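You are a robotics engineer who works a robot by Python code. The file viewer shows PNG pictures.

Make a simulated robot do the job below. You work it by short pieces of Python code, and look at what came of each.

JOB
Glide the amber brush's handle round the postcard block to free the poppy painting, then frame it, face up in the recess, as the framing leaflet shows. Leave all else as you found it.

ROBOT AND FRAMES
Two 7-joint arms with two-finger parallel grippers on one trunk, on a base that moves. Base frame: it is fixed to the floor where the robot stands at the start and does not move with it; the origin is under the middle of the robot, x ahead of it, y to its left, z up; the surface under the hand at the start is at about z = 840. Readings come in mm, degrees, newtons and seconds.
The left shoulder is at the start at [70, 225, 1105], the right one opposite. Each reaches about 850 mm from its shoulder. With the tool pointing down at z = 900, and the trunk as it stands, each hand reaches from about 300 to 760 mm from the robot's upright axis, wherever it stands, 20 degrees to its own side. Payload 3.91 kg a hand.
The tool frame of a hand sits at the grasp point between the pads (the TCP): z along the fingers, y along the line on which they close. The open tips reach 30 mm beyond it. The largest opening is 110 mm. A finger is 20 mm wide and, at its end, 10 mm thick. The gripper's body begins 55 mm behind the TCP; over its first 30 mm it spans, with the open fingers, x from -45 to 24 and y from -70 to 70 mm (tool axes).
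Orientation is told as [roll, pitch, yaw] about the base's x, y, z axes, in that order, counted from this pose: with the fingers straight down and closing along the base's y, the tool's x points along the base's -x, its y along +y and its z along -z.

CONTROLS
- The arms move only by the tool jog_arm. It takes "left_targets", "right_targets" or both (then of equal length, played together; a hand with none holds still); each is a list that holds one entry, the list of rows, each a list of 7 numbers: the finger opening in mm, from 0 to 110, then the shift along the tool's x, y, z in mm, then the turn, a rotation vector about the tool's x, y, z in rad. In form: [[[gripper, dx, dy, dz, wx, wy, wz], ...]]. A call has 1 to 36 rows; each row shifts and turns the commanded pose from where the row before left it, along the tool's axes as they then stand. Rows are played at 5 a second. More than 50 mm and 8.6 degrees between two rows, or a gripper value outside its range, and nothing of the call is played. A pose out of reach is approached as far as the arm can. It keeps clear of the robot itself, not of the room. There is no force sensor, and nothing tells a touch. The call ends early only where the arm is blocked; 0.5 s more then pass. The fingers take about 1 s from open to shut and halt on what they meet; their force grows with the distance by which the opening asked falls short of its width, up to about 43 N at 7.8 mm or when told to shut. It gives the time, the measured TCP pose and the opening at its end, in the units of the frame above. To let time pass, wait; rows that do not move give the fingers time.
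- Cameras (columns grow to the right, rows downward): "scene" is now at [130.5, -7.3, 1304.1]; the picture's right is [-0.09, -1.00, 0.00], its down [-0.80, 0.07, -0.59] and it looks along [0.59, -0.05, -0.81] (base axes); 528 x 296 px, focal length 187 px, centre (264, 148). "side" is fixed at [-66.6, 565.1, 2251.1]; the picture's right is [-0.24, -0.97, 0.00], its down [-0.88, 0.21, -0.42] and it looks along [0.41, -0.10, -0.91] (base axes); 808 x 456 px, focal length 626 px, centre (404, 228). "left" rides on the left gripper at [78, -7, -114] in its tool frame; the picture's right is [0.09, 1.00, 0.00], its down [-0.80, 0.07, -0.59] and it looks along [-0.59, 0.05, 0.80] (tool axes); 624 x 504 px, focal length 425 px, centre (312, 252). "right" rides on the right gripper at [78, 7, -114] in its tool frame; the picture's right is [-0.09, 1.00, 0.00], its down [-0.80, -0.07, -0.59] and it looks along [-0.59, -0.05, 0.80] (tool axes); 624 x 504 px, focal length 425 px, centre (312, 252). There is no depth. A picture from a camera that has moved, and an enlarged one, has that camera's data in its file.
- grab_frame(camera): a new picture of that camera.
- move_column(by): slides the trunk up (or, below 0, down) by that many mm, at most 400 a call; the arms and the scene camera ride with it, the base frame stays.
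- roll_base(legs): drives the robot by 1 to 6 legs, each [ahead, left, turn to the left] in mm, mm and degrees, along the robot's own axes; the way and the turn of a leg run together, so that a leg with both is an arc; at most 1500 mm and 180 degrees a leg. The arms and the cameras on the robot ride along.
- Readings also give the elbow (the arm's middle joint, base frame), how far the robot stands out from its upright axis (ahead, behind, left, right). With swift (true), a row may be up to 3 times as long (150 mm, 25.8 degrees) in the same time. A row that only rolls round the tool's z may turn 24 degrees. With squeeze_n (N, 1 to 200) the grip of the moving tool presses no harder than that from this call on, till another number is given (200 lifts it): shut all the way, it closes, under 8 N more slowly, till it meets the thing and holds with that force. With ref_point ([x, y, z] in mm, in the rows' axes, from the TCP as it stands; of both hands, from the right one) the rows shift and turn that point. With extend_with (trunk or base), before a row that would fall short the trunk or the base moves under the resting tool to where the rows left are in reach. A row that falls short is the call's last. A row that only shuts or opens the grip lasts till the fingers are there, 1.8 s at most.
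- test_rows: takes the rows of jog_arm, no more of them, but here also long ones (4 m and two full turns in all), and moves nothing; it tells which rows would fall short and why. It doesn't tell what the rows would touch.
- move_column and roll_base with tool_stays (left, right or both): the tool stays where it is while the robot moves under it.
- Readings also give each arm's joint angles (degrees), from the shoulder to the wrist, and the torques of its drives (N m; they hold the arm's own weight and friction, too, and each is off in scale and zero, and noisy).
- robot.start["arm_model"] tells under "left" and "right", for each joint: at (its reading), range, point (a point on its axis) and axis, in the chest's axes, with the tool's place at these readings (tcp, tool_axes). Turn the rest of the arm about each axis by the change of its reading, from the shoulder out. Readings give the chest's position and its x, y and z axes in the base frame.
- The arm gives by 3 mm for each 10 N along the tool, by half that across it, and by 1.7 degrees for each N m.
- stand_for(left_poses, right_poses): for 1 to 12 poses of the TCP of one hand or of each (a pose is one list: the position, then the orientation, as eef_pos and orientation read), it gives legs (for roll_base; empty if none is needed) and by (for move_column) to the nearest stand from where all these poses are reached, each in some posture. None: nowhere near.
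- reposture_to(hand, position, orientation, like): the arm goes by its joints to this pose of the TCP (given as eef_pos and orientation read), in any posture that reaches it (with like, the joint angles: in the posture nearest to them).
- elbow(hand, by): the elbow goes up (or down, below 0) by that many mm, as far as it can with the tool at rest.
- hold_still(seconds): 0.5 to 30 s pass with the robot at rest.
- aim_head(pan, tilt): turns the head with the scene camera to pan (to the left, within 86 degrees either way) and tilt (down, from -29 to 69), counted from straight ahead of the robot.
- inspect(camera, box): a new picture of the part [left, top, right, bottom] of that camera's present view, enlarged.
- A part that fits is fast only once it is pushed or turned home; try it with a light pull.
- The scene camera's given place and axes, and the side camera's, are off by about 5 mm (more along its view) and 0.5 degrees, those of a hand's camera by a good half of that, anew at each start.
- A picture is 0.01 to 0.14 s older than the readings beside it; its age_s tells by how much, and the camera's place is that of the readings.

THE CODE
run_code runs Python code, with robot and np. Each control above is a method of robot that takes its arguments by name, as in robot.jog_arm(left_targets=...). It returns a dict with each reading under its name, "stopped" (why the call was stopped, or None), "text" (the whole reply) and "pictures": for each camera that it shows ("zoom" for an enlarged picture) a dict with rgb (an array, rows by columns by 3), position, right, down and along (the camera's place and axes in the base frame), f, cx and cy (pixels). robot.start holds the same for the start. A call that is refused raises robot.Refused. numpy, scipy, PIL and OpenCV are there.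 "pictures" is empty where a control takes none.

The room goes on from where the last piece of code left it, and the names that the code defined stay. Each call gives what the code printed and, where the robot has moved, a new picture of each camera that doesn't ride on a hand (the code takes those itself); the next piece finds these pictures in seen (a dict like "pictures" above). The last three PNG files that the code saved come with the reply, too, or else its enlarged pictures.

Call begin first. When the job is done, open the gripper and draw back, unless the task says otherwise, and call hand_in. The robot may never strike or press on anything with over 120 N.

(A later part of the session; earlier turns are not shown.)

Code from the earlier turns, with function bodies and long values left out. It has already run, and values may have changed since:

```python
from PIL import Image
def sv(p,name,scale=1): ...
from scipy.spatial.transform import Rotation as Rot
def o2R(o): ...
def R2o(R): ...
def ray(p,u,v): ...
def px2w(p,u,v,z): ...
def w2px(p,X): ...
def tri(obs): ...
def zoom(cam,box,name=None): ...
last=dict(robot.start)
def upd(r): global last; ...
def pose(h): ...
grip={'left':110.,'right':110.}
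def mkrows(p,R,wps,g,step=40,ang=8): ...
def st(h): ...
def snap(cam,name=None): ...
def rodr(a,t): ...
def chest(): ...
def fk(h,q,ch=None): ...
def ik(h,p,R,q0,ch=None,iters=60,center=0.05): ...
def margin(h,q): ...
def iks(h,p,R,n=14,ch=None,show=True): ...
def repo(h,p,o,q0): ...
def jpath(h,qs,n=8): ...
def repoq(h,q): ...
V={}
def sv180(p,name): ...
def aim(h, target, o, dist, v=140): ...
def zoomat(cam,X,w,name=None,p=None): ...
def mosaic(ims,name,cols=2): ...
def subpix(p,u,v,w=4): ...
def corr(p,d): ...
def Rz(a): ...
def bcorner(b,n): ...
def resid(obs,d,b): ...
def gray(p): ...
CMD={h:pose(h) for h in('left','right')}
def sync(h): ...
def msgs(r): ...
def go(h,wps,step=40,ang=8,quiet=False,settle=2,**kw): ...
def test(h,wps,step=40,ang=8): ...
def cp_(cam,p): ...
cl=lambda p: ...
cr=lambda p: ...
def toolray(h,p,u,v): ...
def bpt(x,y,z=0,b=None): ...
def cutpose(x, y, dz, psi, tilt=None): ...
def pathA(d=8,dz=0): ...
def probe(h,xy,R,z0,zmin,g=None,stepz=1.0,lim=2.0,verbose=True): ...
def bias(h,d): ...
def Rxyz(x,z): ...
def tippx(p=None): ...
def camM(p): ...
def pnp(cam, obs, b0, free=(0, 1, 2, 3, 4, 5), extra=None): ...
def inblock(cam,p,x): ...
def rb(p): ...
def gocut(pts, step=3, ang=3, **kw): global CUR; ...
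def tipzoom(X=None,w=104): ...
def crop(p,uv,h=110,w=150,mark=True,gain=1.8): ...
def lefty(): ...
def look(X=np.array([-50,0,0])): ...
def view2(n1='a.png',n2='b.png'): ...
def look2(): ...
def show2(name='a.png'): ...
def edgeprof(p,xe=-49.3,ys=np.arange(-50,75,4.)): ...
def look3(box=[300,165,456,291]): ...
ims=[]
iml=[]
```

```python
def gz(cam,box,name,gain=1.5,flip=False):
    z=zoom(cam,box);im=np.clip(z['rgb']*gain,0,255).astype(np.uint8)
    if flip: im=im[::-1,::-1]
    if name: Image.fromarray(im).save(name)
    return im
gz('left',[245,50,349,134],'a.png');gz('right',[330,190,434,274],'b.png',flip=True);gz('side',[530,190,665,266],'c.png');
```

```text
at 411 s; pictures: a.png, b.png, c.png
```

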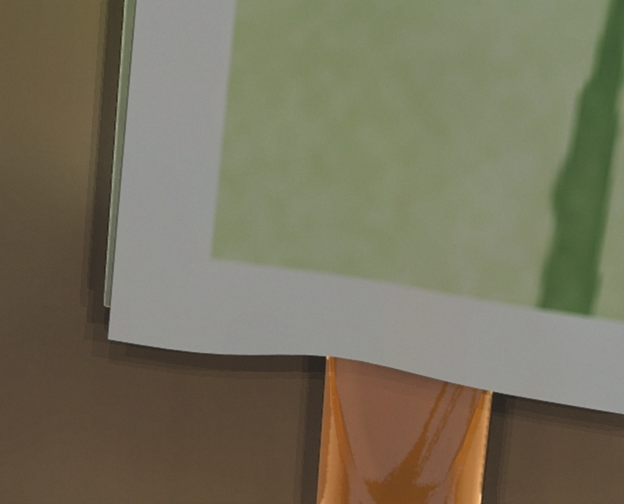

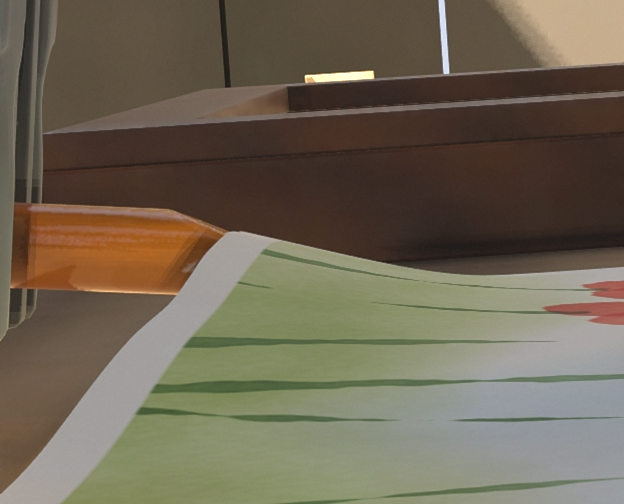

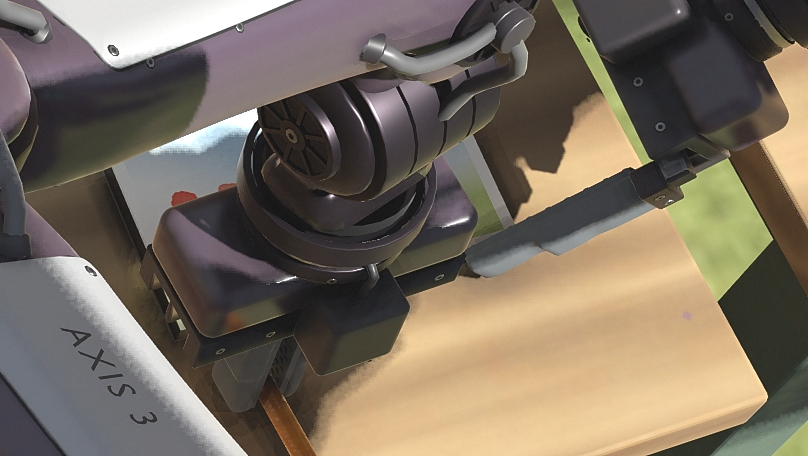

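```python
ims=[];iml=[]
for w_ in ((-31,57,-1.0,-195),(-31,57,-1.0,-215),(-31,56,-1.0,-235),(-29,56,-1.0,-255),(-20,56,-1.1,-258),(-10,56,-1.2,-258)):
    r=gocut([w_],step=1.5,ang=2.5,settle=2,quiet=True);look3([240,160,430,313])
    if not r['ok']: break
show2()
```

```text
[ -31.   57.   -1. -195.] [403.3, 45.6, 883.3] [17.42, -0.84, 6.88, 1.03, 0.04, 0.23, -0.11]
[ -31.   57.   -1. -215.] [408.0, 61.3, 883.5] [17.72, -1.0, 6.75, 0.13, -0.26, -0.04, 0.01]
[ -31.   56.   -1. -235.] [418.4, 72.1, 882.7] [18.41, -1.15, 7.11, -0.03, -0.3, 0.05, -0.06]
[ -29.   56.   -1. -255.] [434.9, 79.3, 882.5] [18.86, -0.19, 5.86, -0.68, -0.15, 0.03, -0.11]
[ -20.    56.    -1.1 -258. ] [446.4, 80.5, 883.2] [18.51, -0.01, 6.16, -0.61, -0.24, 0.03, -0.01]
[ -10.    56.    -1.2 -258. ] [456.2, 79.0, 883.3] [18.85, -0.85, 5.57, -1.82, -0.04, -0.21, 0.01]
at 423 s; pictures: scene, side, a.png
```

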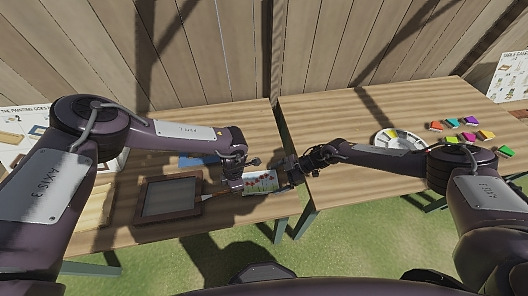

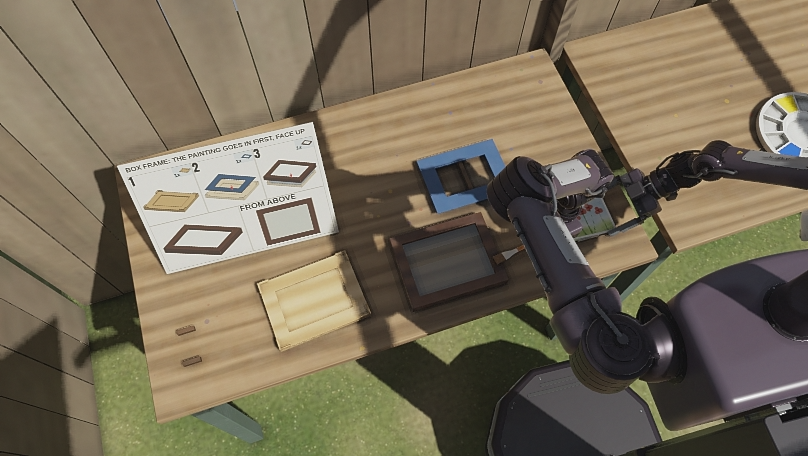

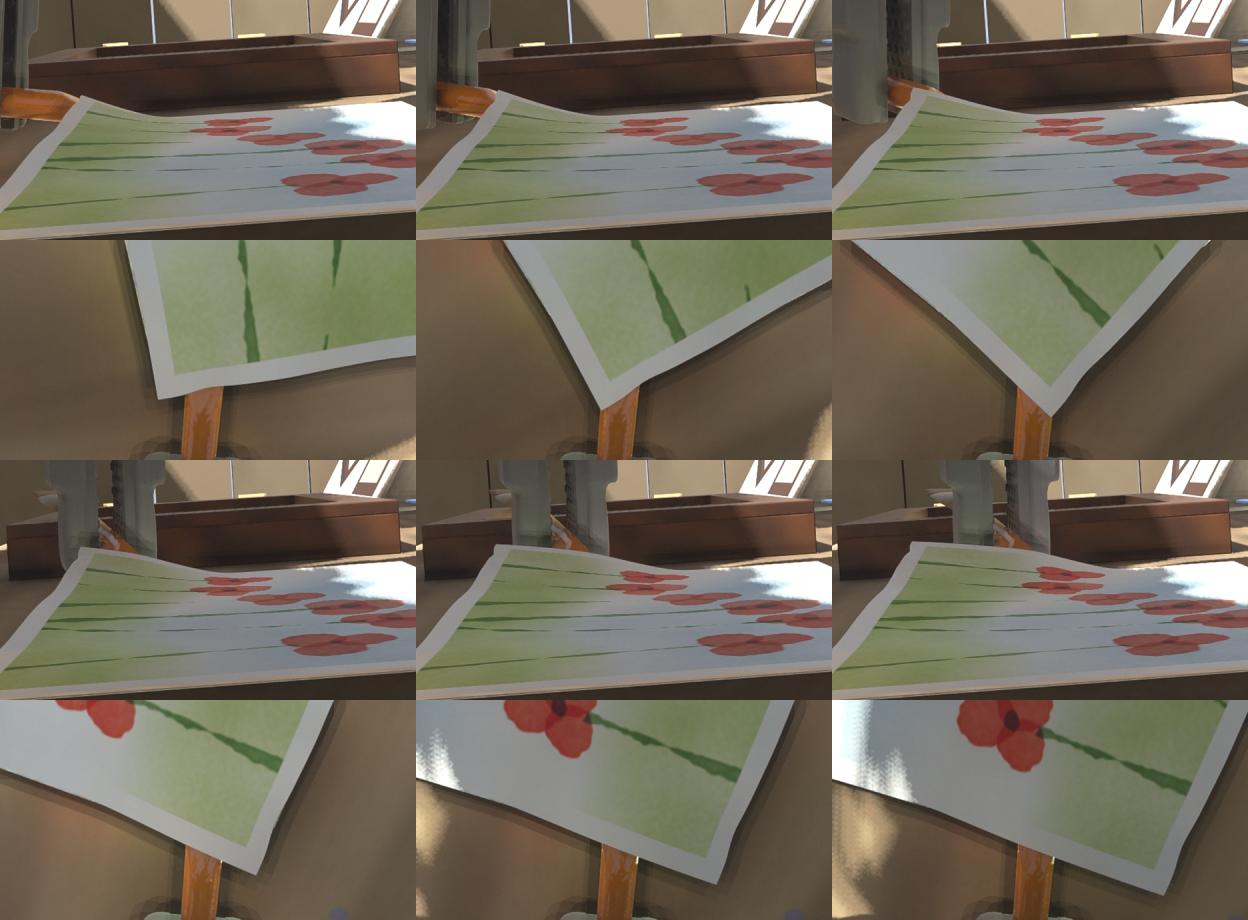

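```python
ims=[];iml=[]
for w_ in ((2,56,-1.3,-258),(14,56,-1.4,-260),(22,55.5,-1.5,-262),(27,55,-1.5,-264),(31,55,-1.5,-266),(33,55,-1.5,-268)):
    r=gocut([w_],step=1.5,ang=2.5,settle=2,quiet=True);look3([215,160,405,313])
    if not r['ok']: break
show2()
```

```text
[   2.    56.    -1.3 -258. ] [467.1, 79.9, 882.7] [18.39, -0.35, 5.46, -2.32, 0.2, -0.47, 0.05]
[  14.    56.    -1.4 -260. ] [482.3, 81.7, 882.9] [18.48, -0.3, 4.91, -2.58, 0.01, -0.56, 0.11]
[  22.    55.5   -1.5 -262. ] [491.1, 82.4, 883.6] [18.85, 0.1, 5.22, -2.36, -0.01, -0.45, 0.08]
[  27.    55.    -1.5 -264. ] [499.4, 82.6, 881.7] [19.43, -0.73, 5.48, -2.1, -0.23, -0.24, 0.02]
[  31.    55.    -1.5 -266. ] [503.7, 82.6, 881.5] [19.06, 0.0, 4.66, -2.32, -0.1, -0.43, 0.03]
[  33.    55.    -1.5 -268. ] [506.9, 82.8, 882.6] [19.41, 0.12, 4.72, -3.0, -0.01, -0.75, 0.1]
at 433 s; pictures: scene, side, a.png
```

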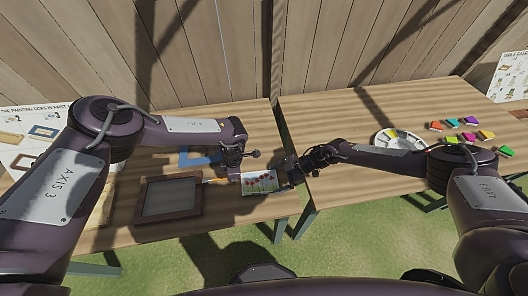

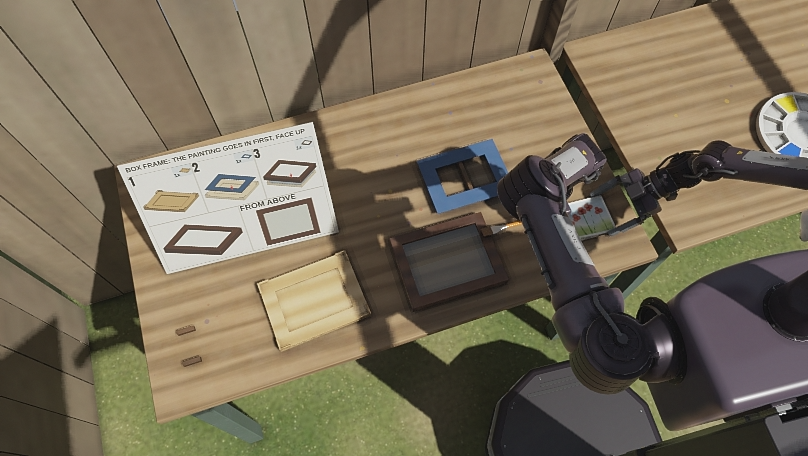

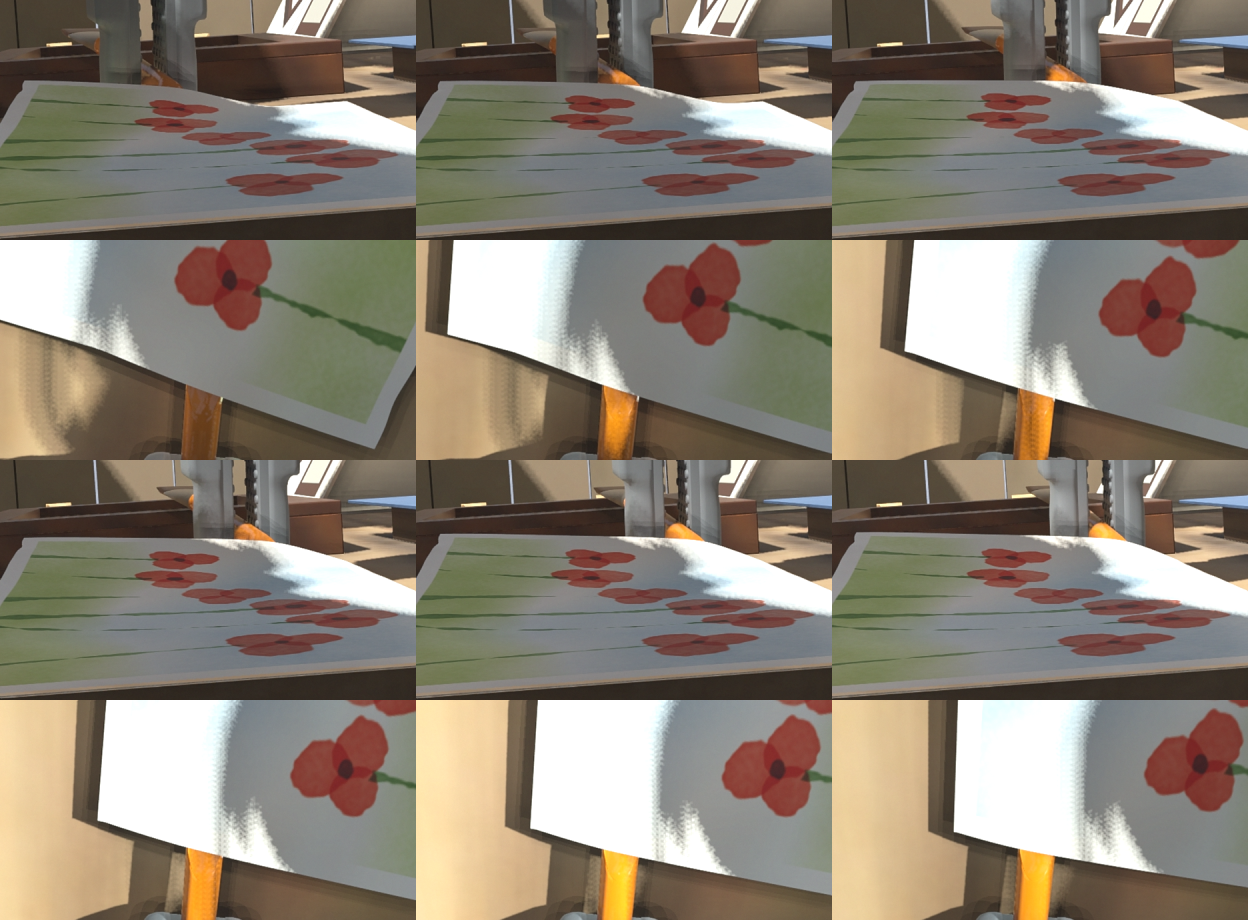

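```python
pts=((32,55,-1.2,-290),(31,55,-1.2,-315),(31,52,-1.0,-335),(31,32,-0.9,-338),(31,10,-0.8,-338),(31,-10,-0.8,-338))
ims=[];iml=[]
if test('left',[cutpose(*w_) for w_ in pts]):
  for w_ in pts:
    r=gocut([w_],step=1.8,ang=2.5,settle=2,quiet=True);look3([150,150,340,303])
    if not r['ok']: break
  show2()
```

```text
every row is in reach
[  32.    55.    -1.2 -290. ] [523.8, 81.2, 882.7] [18.59, -0.57, 4.88, -2.04, -0.24, -0.09, -0.04]
[  31.    55.    -1.2 -315. ] [539.6, 71.6, 882.9] [18.69, -0.33, 4.54, -1.92, -0.12, 0.0, -0.07]
[  31.   52.   -1. -335.] [550.4, 56.7, 880.4] [19.58, -0.54, 5.02, -3.23, 0.39, -0.21, 0.06]
left t 442.5 pos [551.2, 36.5, 882.8] ori [0.1, -6.7, 24.8] open 7.1 q [89.6, -5.0, -140.8, 62.5, -43.9, 13.8, -168.7] stopped None
   err [ 0.24  6.22 -1.22] [-0.03  0.31  0.31] NOT OK
[  31.   52.   -1. -335.] [551.2, 36.5, 882.8] [19.31, -1.31, 5.22, -3.55, 0.43, 0.01, 0.01]
at 443 s; pictures: scene, side, a.png
```

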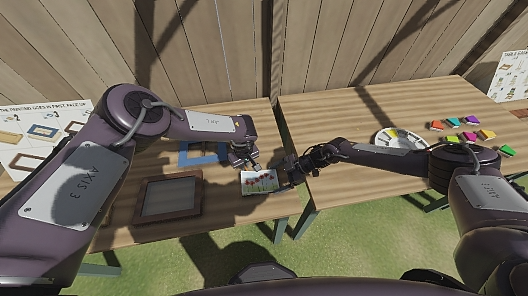

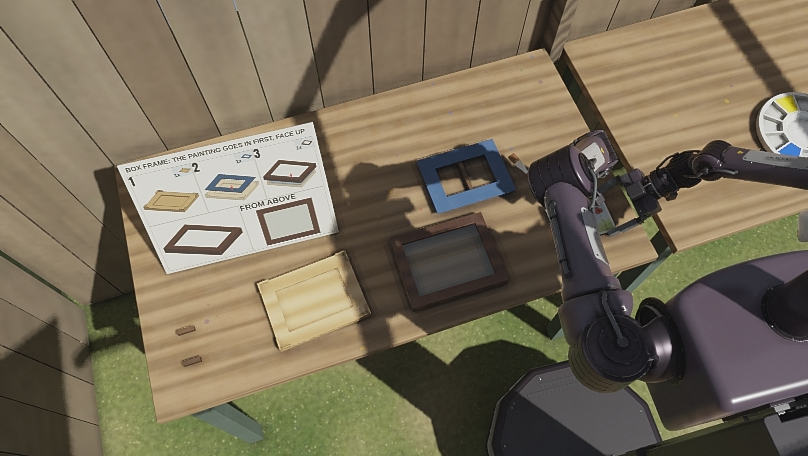

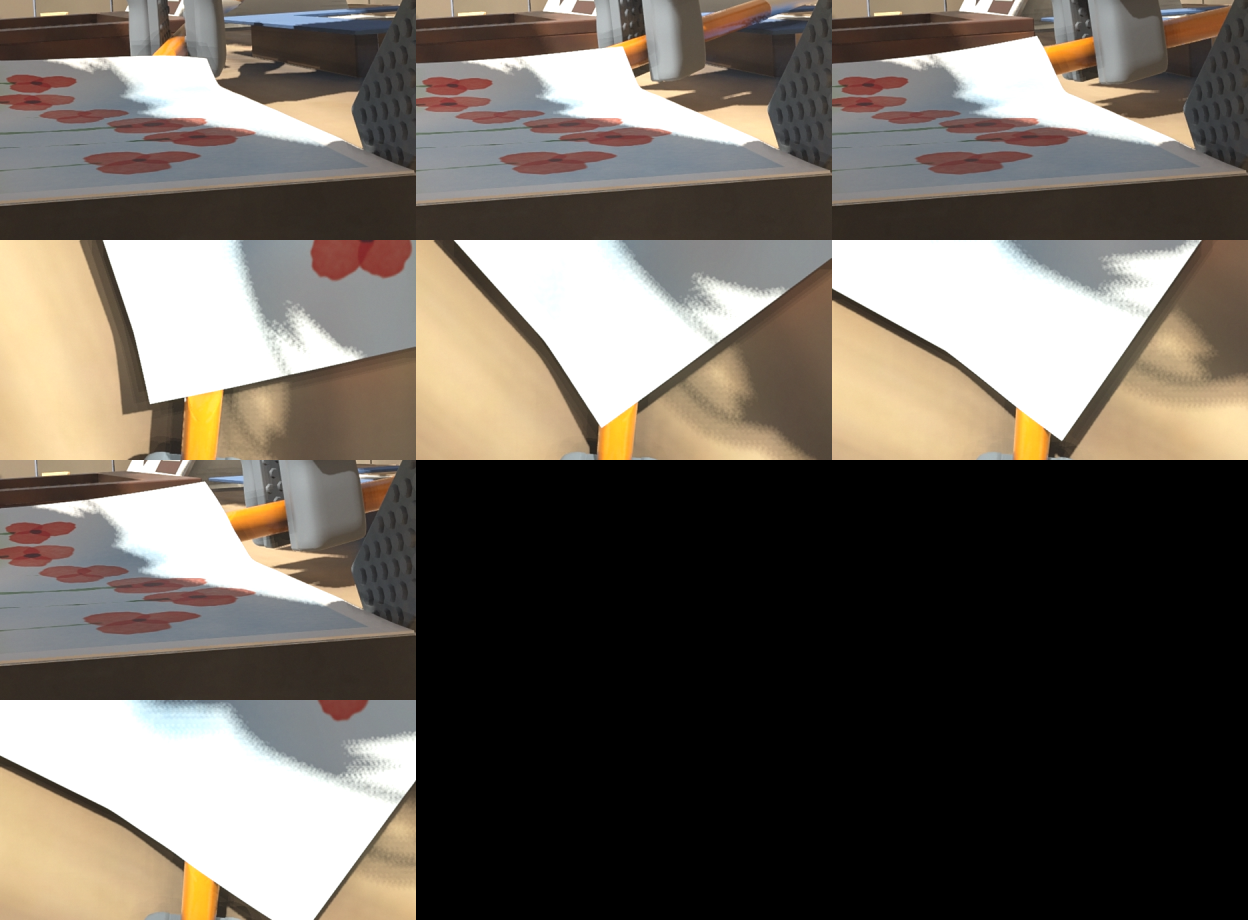

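```python
CUR=(31,32,-0.9,-338);CMD['left']=cutpose(*CUR)
r=upd(robot.hold_still(seconds=1));st('left');print(pose('left')[0]-CMD['left'][0],last['left_joint torques'],last['chest position'],last['robot x, y, heading']);st('right')
pl=snap('left','a.png');gz('right',[130,140,340,310],'b.png',1.0,True);
```

```text
left t 443.5 pos [551.2, 36.0, 882.8] ori [0.0, -6.7, 24.8] open 7.1 q [89.6, -5.0, -140.8, 62.5, -43.8, 13.8, -168.7] stopped None
[ 0.24  5.72 -1.22] [19.43, -1.06, 4.95, -3.07, 0.3, -0.02, 0.01] [6.5, -0.8, 1350.7] [4.3, -1.2, 0.2]
right t 443.5 pos [485.2, -95.0, 870.4] ori [0.0, -50.6, 92.3] open 99.6 q [61.0, 40.4, -102.9, 73.4, -26.7, 31.6, 34.1] stopped None
at 444 s; pictures: scene, side, a.png, b.png
```

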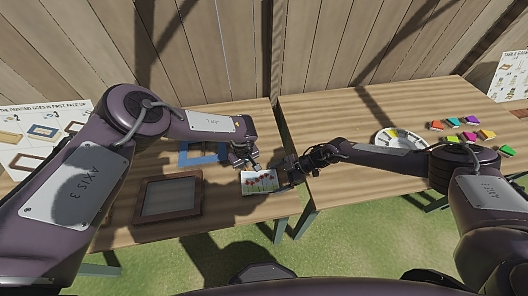

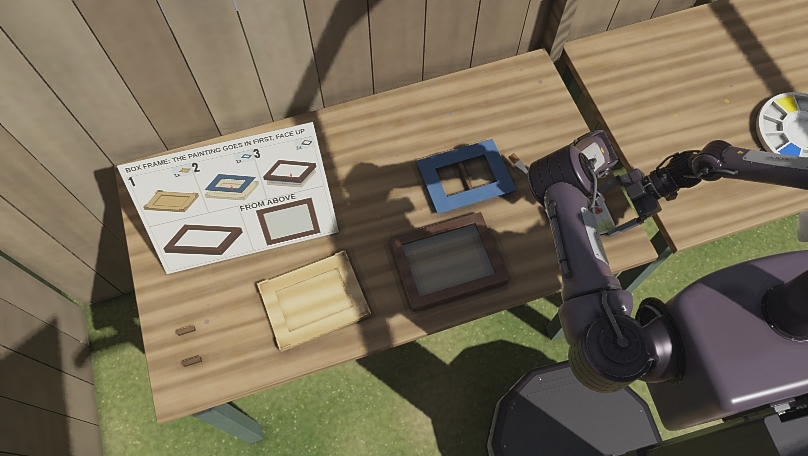

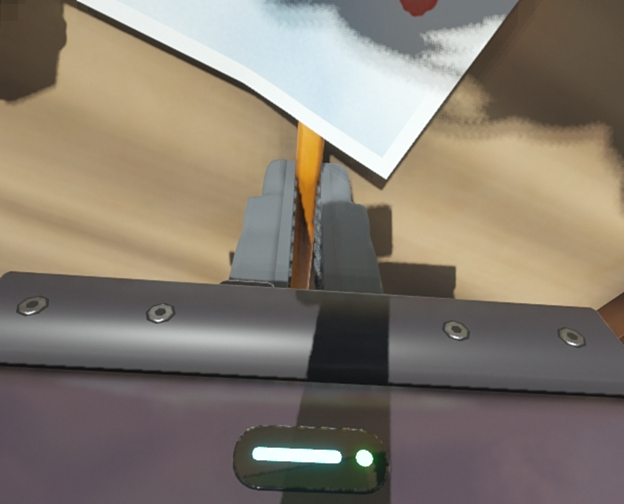

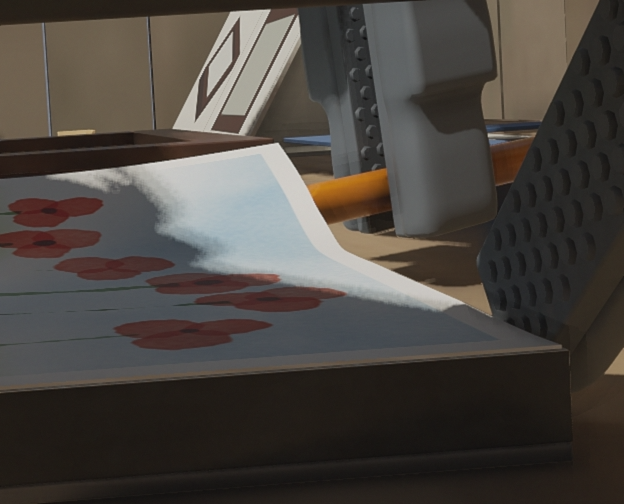

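```python
import types
def go(h,wps,step=40,ang=8,quiet=False,settle=2,tol=9,**kw):
    p,R=CMD[h]
    rows,p1,R1,g=mkrows(p,R,wps,grip[h],step,ang)
    rows+=[[g,0,0,0,0,0,0]]*settle
    bad=False
    for i in range(0,len(rows),36):
        r=upd(robot.jog_arm(**{h+'_targets':[rows[i:i+36]]},**kw))
        grip[h]=rows[min(i+36,len(rows))-1][0]
        ex=msgs(r)
        if ex: print('MSG',ex)
        if r['stopped']: print('STOPPED',r['stopped']);bad=True;break
        if any('short' in l for l in ex): bad=True;break
    pm,Rm=pose(h);dp=pm-p1;dr=np.degrees(Rot.from_matrix(Rm@R1.T).as_rotvec())
    r['ok']=np.linalg.norm(dp)<tol and np.linalg.norm(dr)<3 and not bad
    CMD[h]=pose(h) if bad else (p1,R1)
    if not quiet or not r['ok']: st(h);print('   err',dp,dr,'OK' if r['ok'] else 'NOT OK')
    return r
ims=[];iml=[]
for w_ in ((31,22,-0.2,-338),(31,10,0,-338),(31,0,0,-338),(31,-10,0,-338)):
    r=gocut([w_],step=1.8,ang=2.5,settle=2,quiet=True);look3([130,150,340,319]);print(pose('left')[0]-CMD['left'][0])
    if not r['ok']: break
show2()
```

```text
[  31.    22.    -0.2 -338. ] [551.8, 25.4, 881.3] [21.07, -0.65, 4.62, -3.71, 0.03, -0.06, -0.05]
[ 0.4   5.11 -3.42]
[  31.   10.    0. -338.] [552.7, 12.4, 882.3] [20.91, -0.19, 4.43, -3.47, 0.02, -0.03, -0.03]
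[ 0.78  4.1  -2.62]
[  31.    0.    0. -338.] [554.4, 2.9, 882.8] [20.84, -0.22, 4.5, -3.68, 0.04, 0.0, -0.07]
[ 2.04  4.59 -2.12]
[  31.  -10.    0. -338.] [553.4, -6.3, 882.1] [20.75, -1.16, 4.38, -3.83, 0.0, 0.0, -0.06]
[ 0.61  5.38 -2.82]
at 451 s; pictures: scene, side, a.png
```

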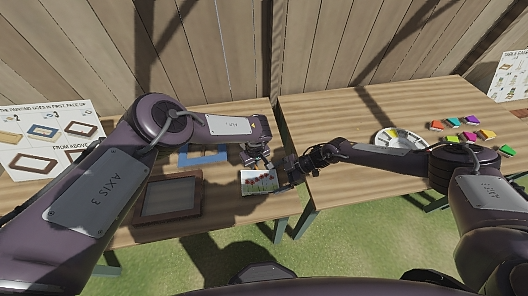

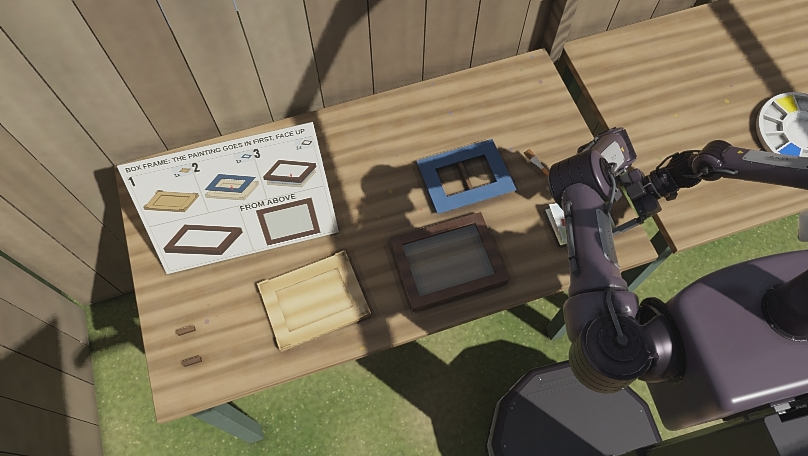

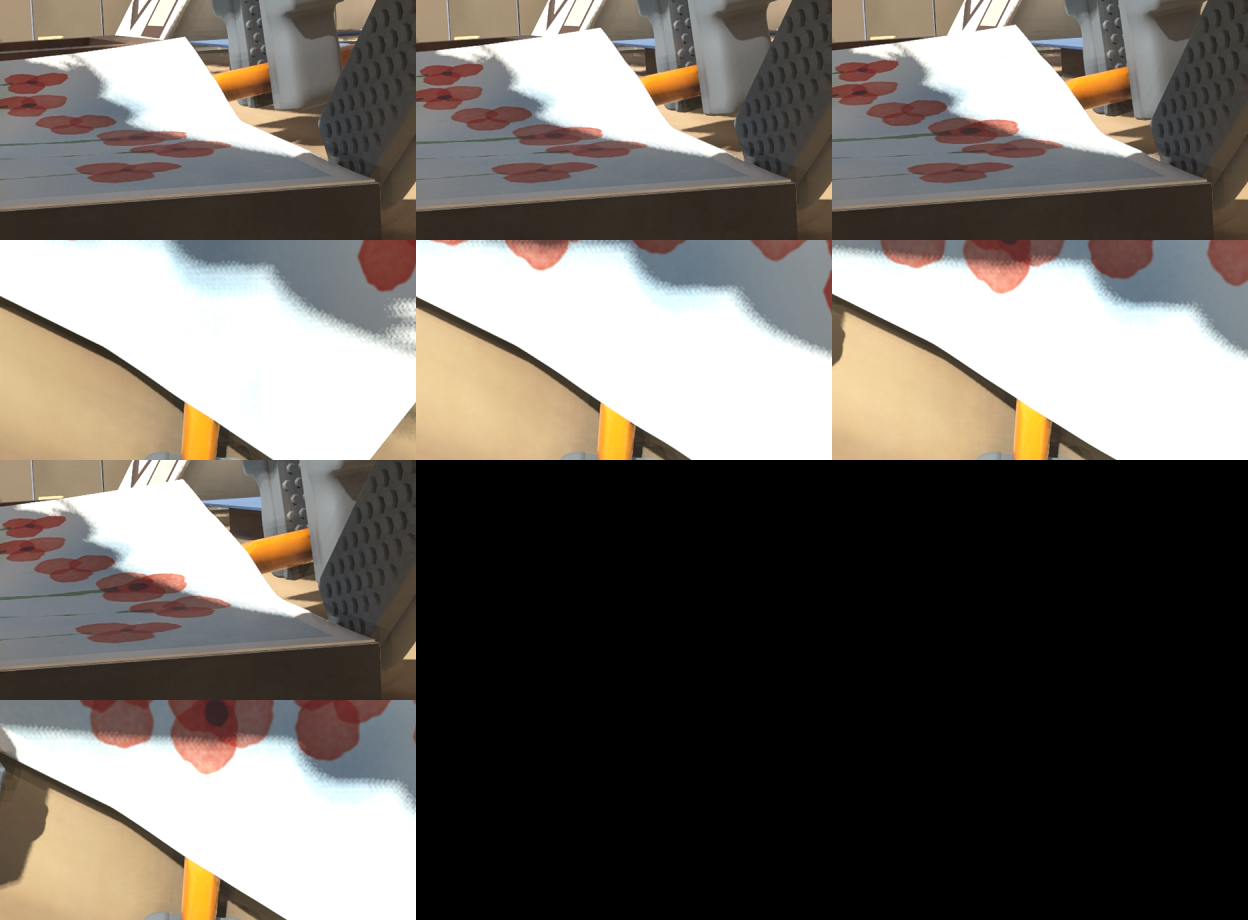

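```python
ims=[];iml=[]
r=gocut([(31,0,0.5,-338),(42,6,0.8,-338)],step=1.8,settle=2,quiet=True);look3([130,150,340,319])
r=gocut([(56,12,1.5,-338)],step=1.8,settle=2,quiet=True);look3([130,150,340,319])
r=gocut([(58,14,12,-338)],step=3,settle=2,quiet=True);look3([130,150,340,319])
show2()
zr=rb(zoom('right',[355,165,459,249]));print([(int(a),b) for a,b in edgeprof(zr)])
gz('right',[140,130,480,290],'b.png',1.2,True);st('left')
```

```text
[  42.     6.     0.8 -338. ] [565.3, 9.3, 882.9] [21.06, -0.91, 3.98, -3.96, -0.09, -0.09, -0.02]
[  56.    12.     1.5 -338. ] [578.1, 14.8, 883.0] [21.05, -1.25, 3.51, -4.61, -0.02, -0.1, -0.06]
[  58.   14.   12. -338.] [580.6, 17.3, 892.6] [21.21, -0.84, 3.72, -4.83, -0.05, -0.01, -0.1]
[(-50, 0.38), (-46, 0.42), (-42, 0.46), (-38, 0.46), (-34, 0.46), (-30, 0.46), (-26, 0.5), (-22, 0.62), (-18, 0.74), (-14, 0.86), (-10, 0.98), (-6, 1.06), (-2, 1.06), (2, 1.02), (6, 0.98), (10, 0.86), (14, 0.66), (18, 0.46), (22, 0.26), (26, 0.18), (30, 0.18), (34, 0.18), (38, 0.18), (42, 0.14), (46, 0.22), (50, 0.22), (54, 0.22), (58, 0.26), (62, 0.18), (66, 0.1), (70, 0.06), (74, -0.02)]
left t 457.2 pos [580.6, 17.3, 892.6] ori [0.1, -6.7, 24.8] open 7.1 q [88.1, -10.1, -142.3, 52.0, -45.0, 20.4, -170.7] stopped None
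at 457 s; pictures: scene, side, a.png, b.png
```

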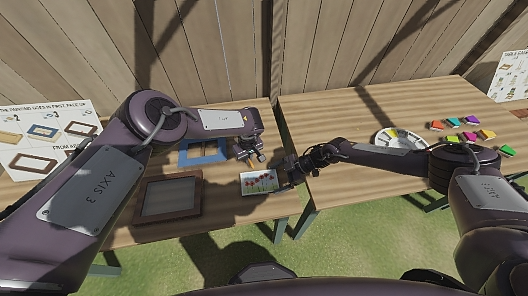

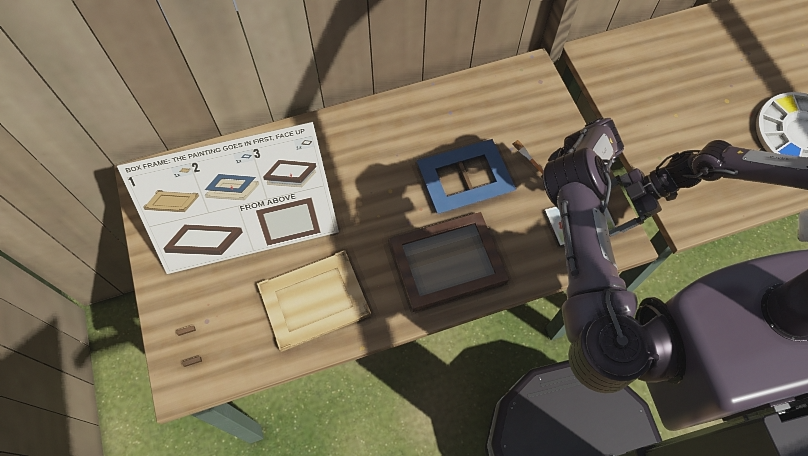

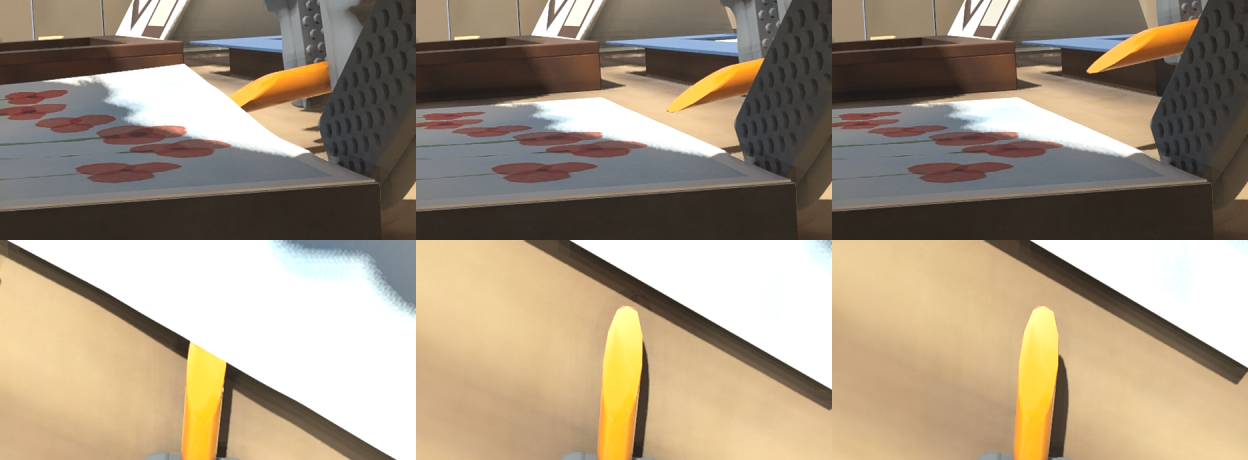

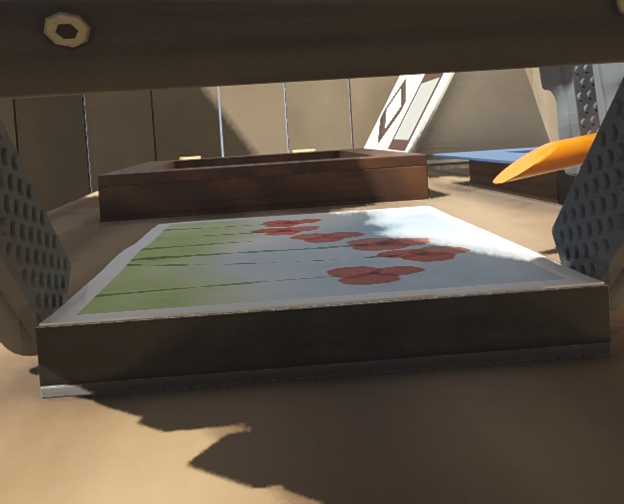

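```python
P,R=CMD['left']
r=go('left',[(P+[0,0,50],R,0,12),([520,130,1020],[0,-5,-320],0,15),([480,270,1030],[0,0,-270],0,15)],ang=4,settle=3)
pl=snap('left')
BLA=np.array([481.3,-20.3,852,2.4,100,150,12.4])
P,R=CMD['right']
r=go('right',[(P+[0,0,0.7],R,110)],settle=5,quiet=True)
r=go('right',[(P+[0,-4,25],R,110,6),([480,-70,960],[0,0,150],110,25),([480,-60,980],[0,0,272.4],110,25)],settle=4)
V['bk3']=snap('right','a.png');Image.fromarray(pl['rgb'][:300,200:420]).save('b.png')
BLB=BLA.copy();BLB[3]=2.4-145
OH2=[0,-50,BLB[3]+270];ph=bpt(0,75.5,b=BLB);ph[2]=869
g0=bpt(0,-30,b=BLA);g0[2]=873;g1=bpt(0,-30,b=BLB);g1[2]=873
test('right',[(g0,[0,0,272.4]),(g1,[0,0,127.4]),(g1+[0,0,50],[0,0,127.4]),(ph+[0,0,40],OH2),(ph,OH2)])
```

```text
left t 464.3 pos [479.6, 274.0, 1026.4] ori [0.3, 0.0, 90.0] open 7.1 q [109.9, 48.3, -128.4, 100.8, -64.9, 8.6, -129.9] stopped None
   err [-0.4  4.  -3.6] [-0.   0.3 -0. ] OK
right t 474.2 pos [480.0, -61.2, 979.3] ori [-0.1, 0.1, -87.2] open 109.9 q [101.4, 13.4, -126.6, 91.0, -55.7, 10.5, -105.4] stopped None
   err [ 0.  -1.2 -0.7] [0.1 0.1 0.4] OK
every row is in reach
at 474 s; pictures: scene, side, a.png, b.png
```

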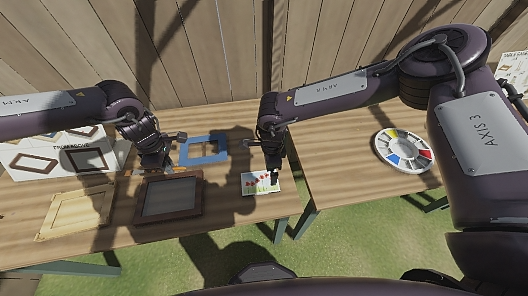

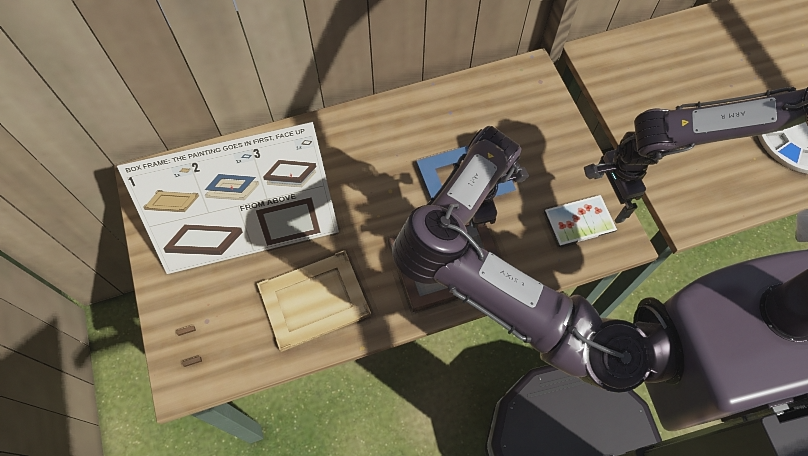

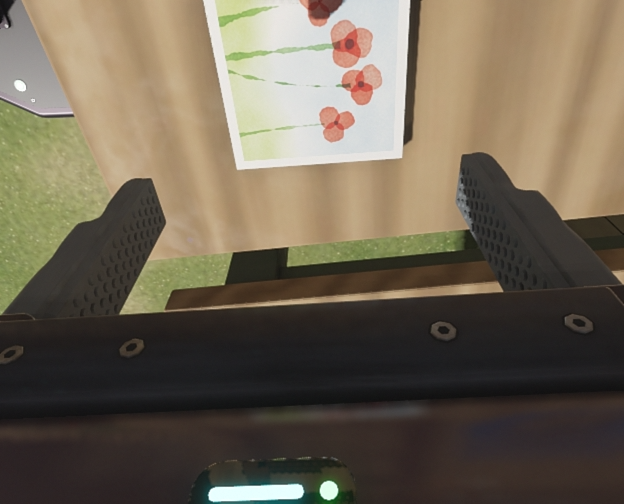

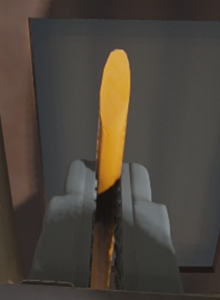

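```python
bias('left',[-0.2,4,-3.2])
q=cr(V['bk3']);a1=px2w(q,237,169,851.8);a2=px2w(q,402,157,851.8);a3=px2w(q,203,0,851.8);a4=px2w(q,410,0,851.8);print(a1,a2,a3,a4,bpt(-50,-75,b=BLA),bpt(50,-75,b=BLA))
c=(a1+a2)/2+Rz(2.4)@[0,75,0];BLA[:2]=c[:2];BLB[:2]=[481.3,-20]
g0=bpt(0,-35,b=BLA);g0[2]=873.5
r=go('right',[(g0+[0,1,25],[0,0,272.2],110,20)],settle=3);pa=snap('right')
r=go('right',[(g0+[0,1,0],[0,0,272.2],110,5)],settle=3)
r=go('right',[(g0+[0,1,0],[0,0,272.2],96.5)],settle=6);pb=snap('right')
mosaic([pa['rgb'],pb['rgb']],'a.png')
```

```text
[435.61 -96.9  851.8 ] [535.4  -92.25 851.8 ] [431.61  -7.52 851.8 ] [532.17 -11.12 851.8 ] [434.48 -97.33 852.  ] [534.4  -93.14 852.  ]
right t 475.9 pos [484.7, -53.6, 898.3] ori [0.2, 0.4, -87.8] open 109.9 q [89.3, 9.5, -128.0, 79.8, -51.7, 5.3, -109.6] stopped None
   err [ 0.87  0.01 -0.2 ] [ 0.41 -0.18 -0.  ] OK
right t 477.6 pos [485.4, -55.2, 872.4] ori [0.2, 0.4, -87.8] open 109.9 q [85.9, 7.9, -129.3, 75.7, -49.7, 4.9, -111.0] stopped None
   err [ 1.57 -1.59 -1.1 ] [ 0.41 -0.18 -0.  ] OK
right t 479.6 pos [485.6, -55.1, 872.6] ori [0.1, 0.3, -87.8] open 99.4 q [86.0, 7.8, -129.3, 75.6, -49.8, 5.0, -111.0] stopped None
   err [ 1.77 -1.49 -0.9 ] [ 0.3  -0.09 -0.  ] OK
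at 480 s; pictures: scene, side, a.png
```

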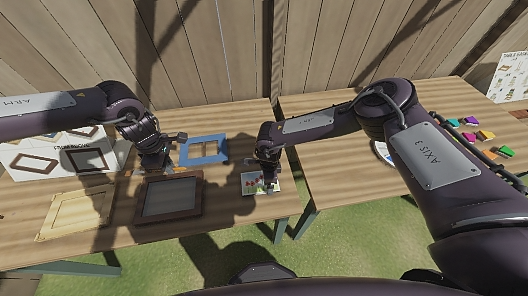

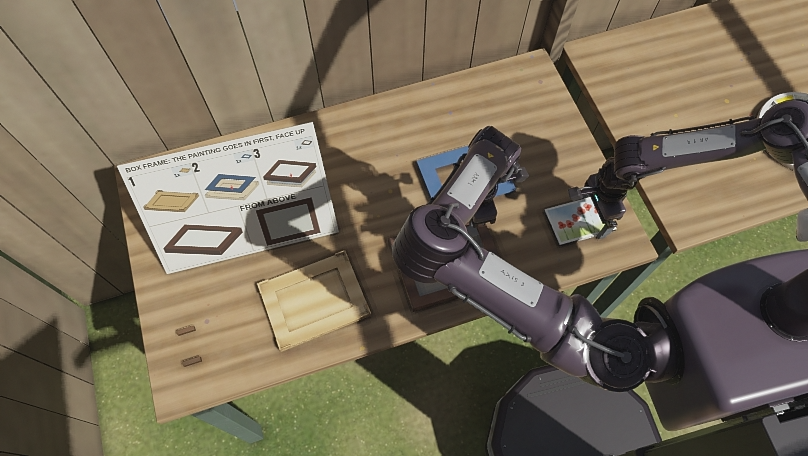

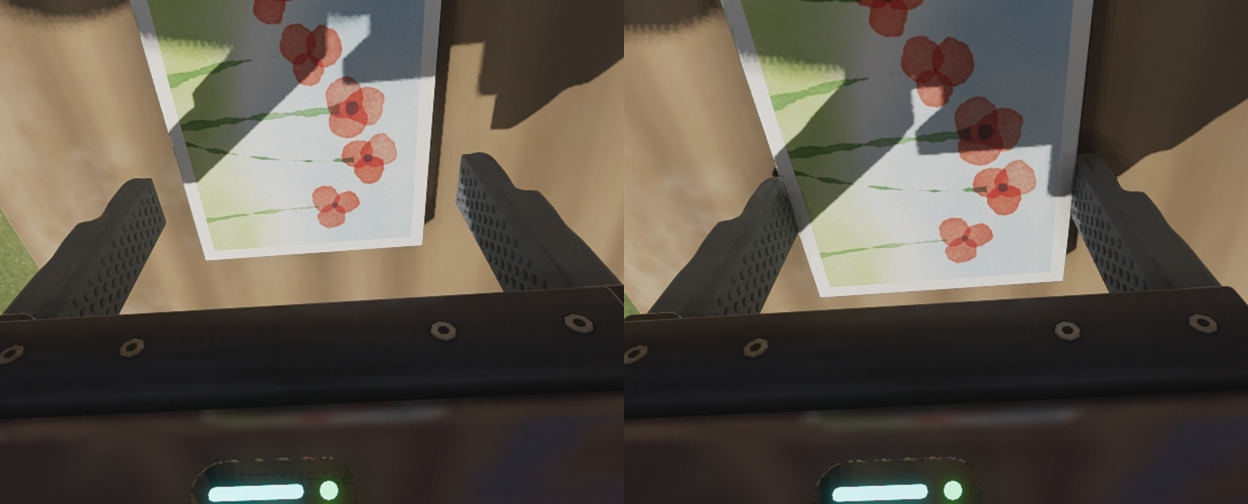

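```python
wps=[]
for k in range(1,11):
    b=BLA+(BLB-BLA)*k/10;g=bpt(0,-34,b=b);g[2]=874.3;wps.append((g,[0,0,b[3]+269.8],96.5))
r=go('right',wps,ang=5,settle=3)
P,R=CMD['right']
r=go('right',[(P+[0,0,-0.5],R,110)],settle=5,quiet=True)
r=go('right',[(P+[0,0,30],R,110,6),([490,-40,970],R,110,20)],settle=4)
V['bk4']=snap('right','a.png');q=cr(V['bk4'])
for n in('NR','FR','NL','FL'): print(n,w2px(q,bcorner(BLB,n)))
```

```text
right t 486.3 pos [460.6, 6.2, 872.7] ori [0.1, -0.1, 127.7] open 99.4 q [65.1, 7.6, -95.2, 67.4, -71.9, -19.4, 20.1] stopped None
   err [-0.05 -0.81 -1.6 ] [0.02 0.14 0.5 ] OK
right t 491.2 pos [488.7, -40.4, 970.1] ori [-0.1, 0.1, 127.7] open 109.7 q [85.1, 15.8, -104.8, 82.2, -73.0, -2.9, 29.0] stopped None
   err [-1.3 -0.4  0.1] [-0.02 -0.14  0.5 ] OK
NR [238.39 260.16]
FR [386.99 252.05]
NL [181.11   6.67]
FL [395.22 -12.63]
at 491 s; pictures: scene, side, a.png
```

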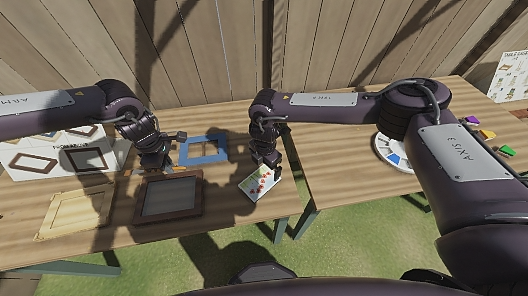

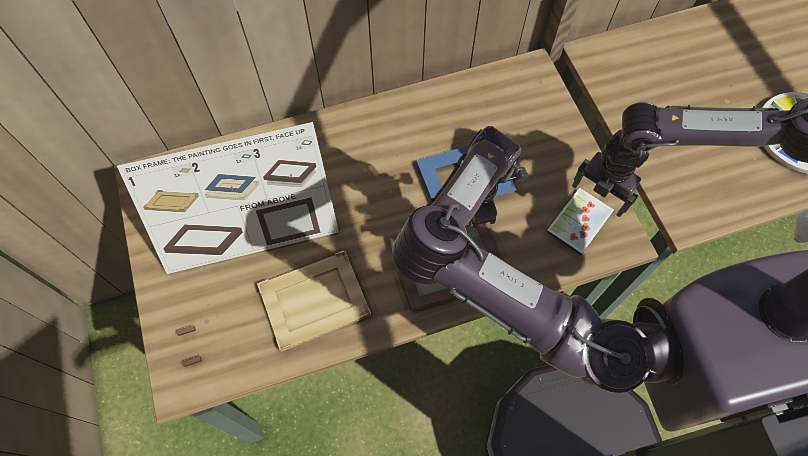

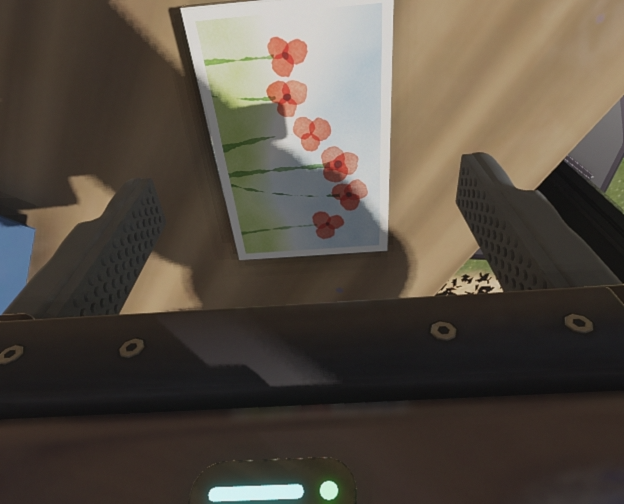

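```python
BL=BLB.copy();OH2=[0,-50,BL[3]+269.7];ph=bpt(0,76.5);ph[2]=869.8
r=go('right',[(ph+[0,0,50],OH2,110,25),(ph+[0,0,20],OH2,110,15)],settle=3);pa=snap('right')
if r['ok']:
    r=go('right',[(ph,OH2,110,5)],settle=3)
    r=go('right',[(ph,OH2,96.5)],settle=6)
    r=go('right',[(ph+[0,0,-0.6],OH2,96.5)],settle=3)
    pb=snap('right');mosaic([pa['rgb'][:330],pb['rgb'][:330]],'a.png')
    Z=[zoom('right',b) for b in ([135,135,239,219],[385,110,489,194],[190,180,294,264],[345,170,449,254])]
    mosaic([np.clip(z['rgb']*1.4,0,255).astype(np.uint8) for z in Z],'b.png')
```

```text
right t 494.4 pos [528.0, -82.2, 889.3] ori [-0.1, -50.0, 127.4] open 109.7 q [68.7, 1.5, -134.8, 19.4, -45.0, 80.3, 4.5] stopped None
   err [ 0.24 -1.43 -0.5 ] [ 0.04 -0.05  0.22] OK
right t 495.9 pos [530.5, -80.3, 868.8] ori [0.0, -50.0, 127.4] open 109.7 q [65.2, 0.6, -138.2, 15.6, -30.4, 82.5, 16.6] stopped None
   err [ 2.74  0.47 -1.  ] [-0.  -0.   0.3] OK
right t 498.1 pos [530.4, -80.8, 869.1] ori [0.1, -50.0, 127.4] open 99.5 q [65.3, 0.6, -138.3, 15.6, -30.3, 82.7, 16.7] stopped None
   err [ 2.64 -0.03 -0.7 ] [-0.04  0.05  0.38] OK
right t 499.0 pos [530.3, -80.6, 869.1] ori [0.1, -50.4, 127.5] open 99.5 q [65.7, 1.4, -138.3, 17.1, -27.9, 82.2, 18.9] stopped None
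   err [ 2.54  0.17 -0.1 ] [0.28 0.29 0.48] OK
at 499 s; pictures: scene, side, a.png, b.png
```

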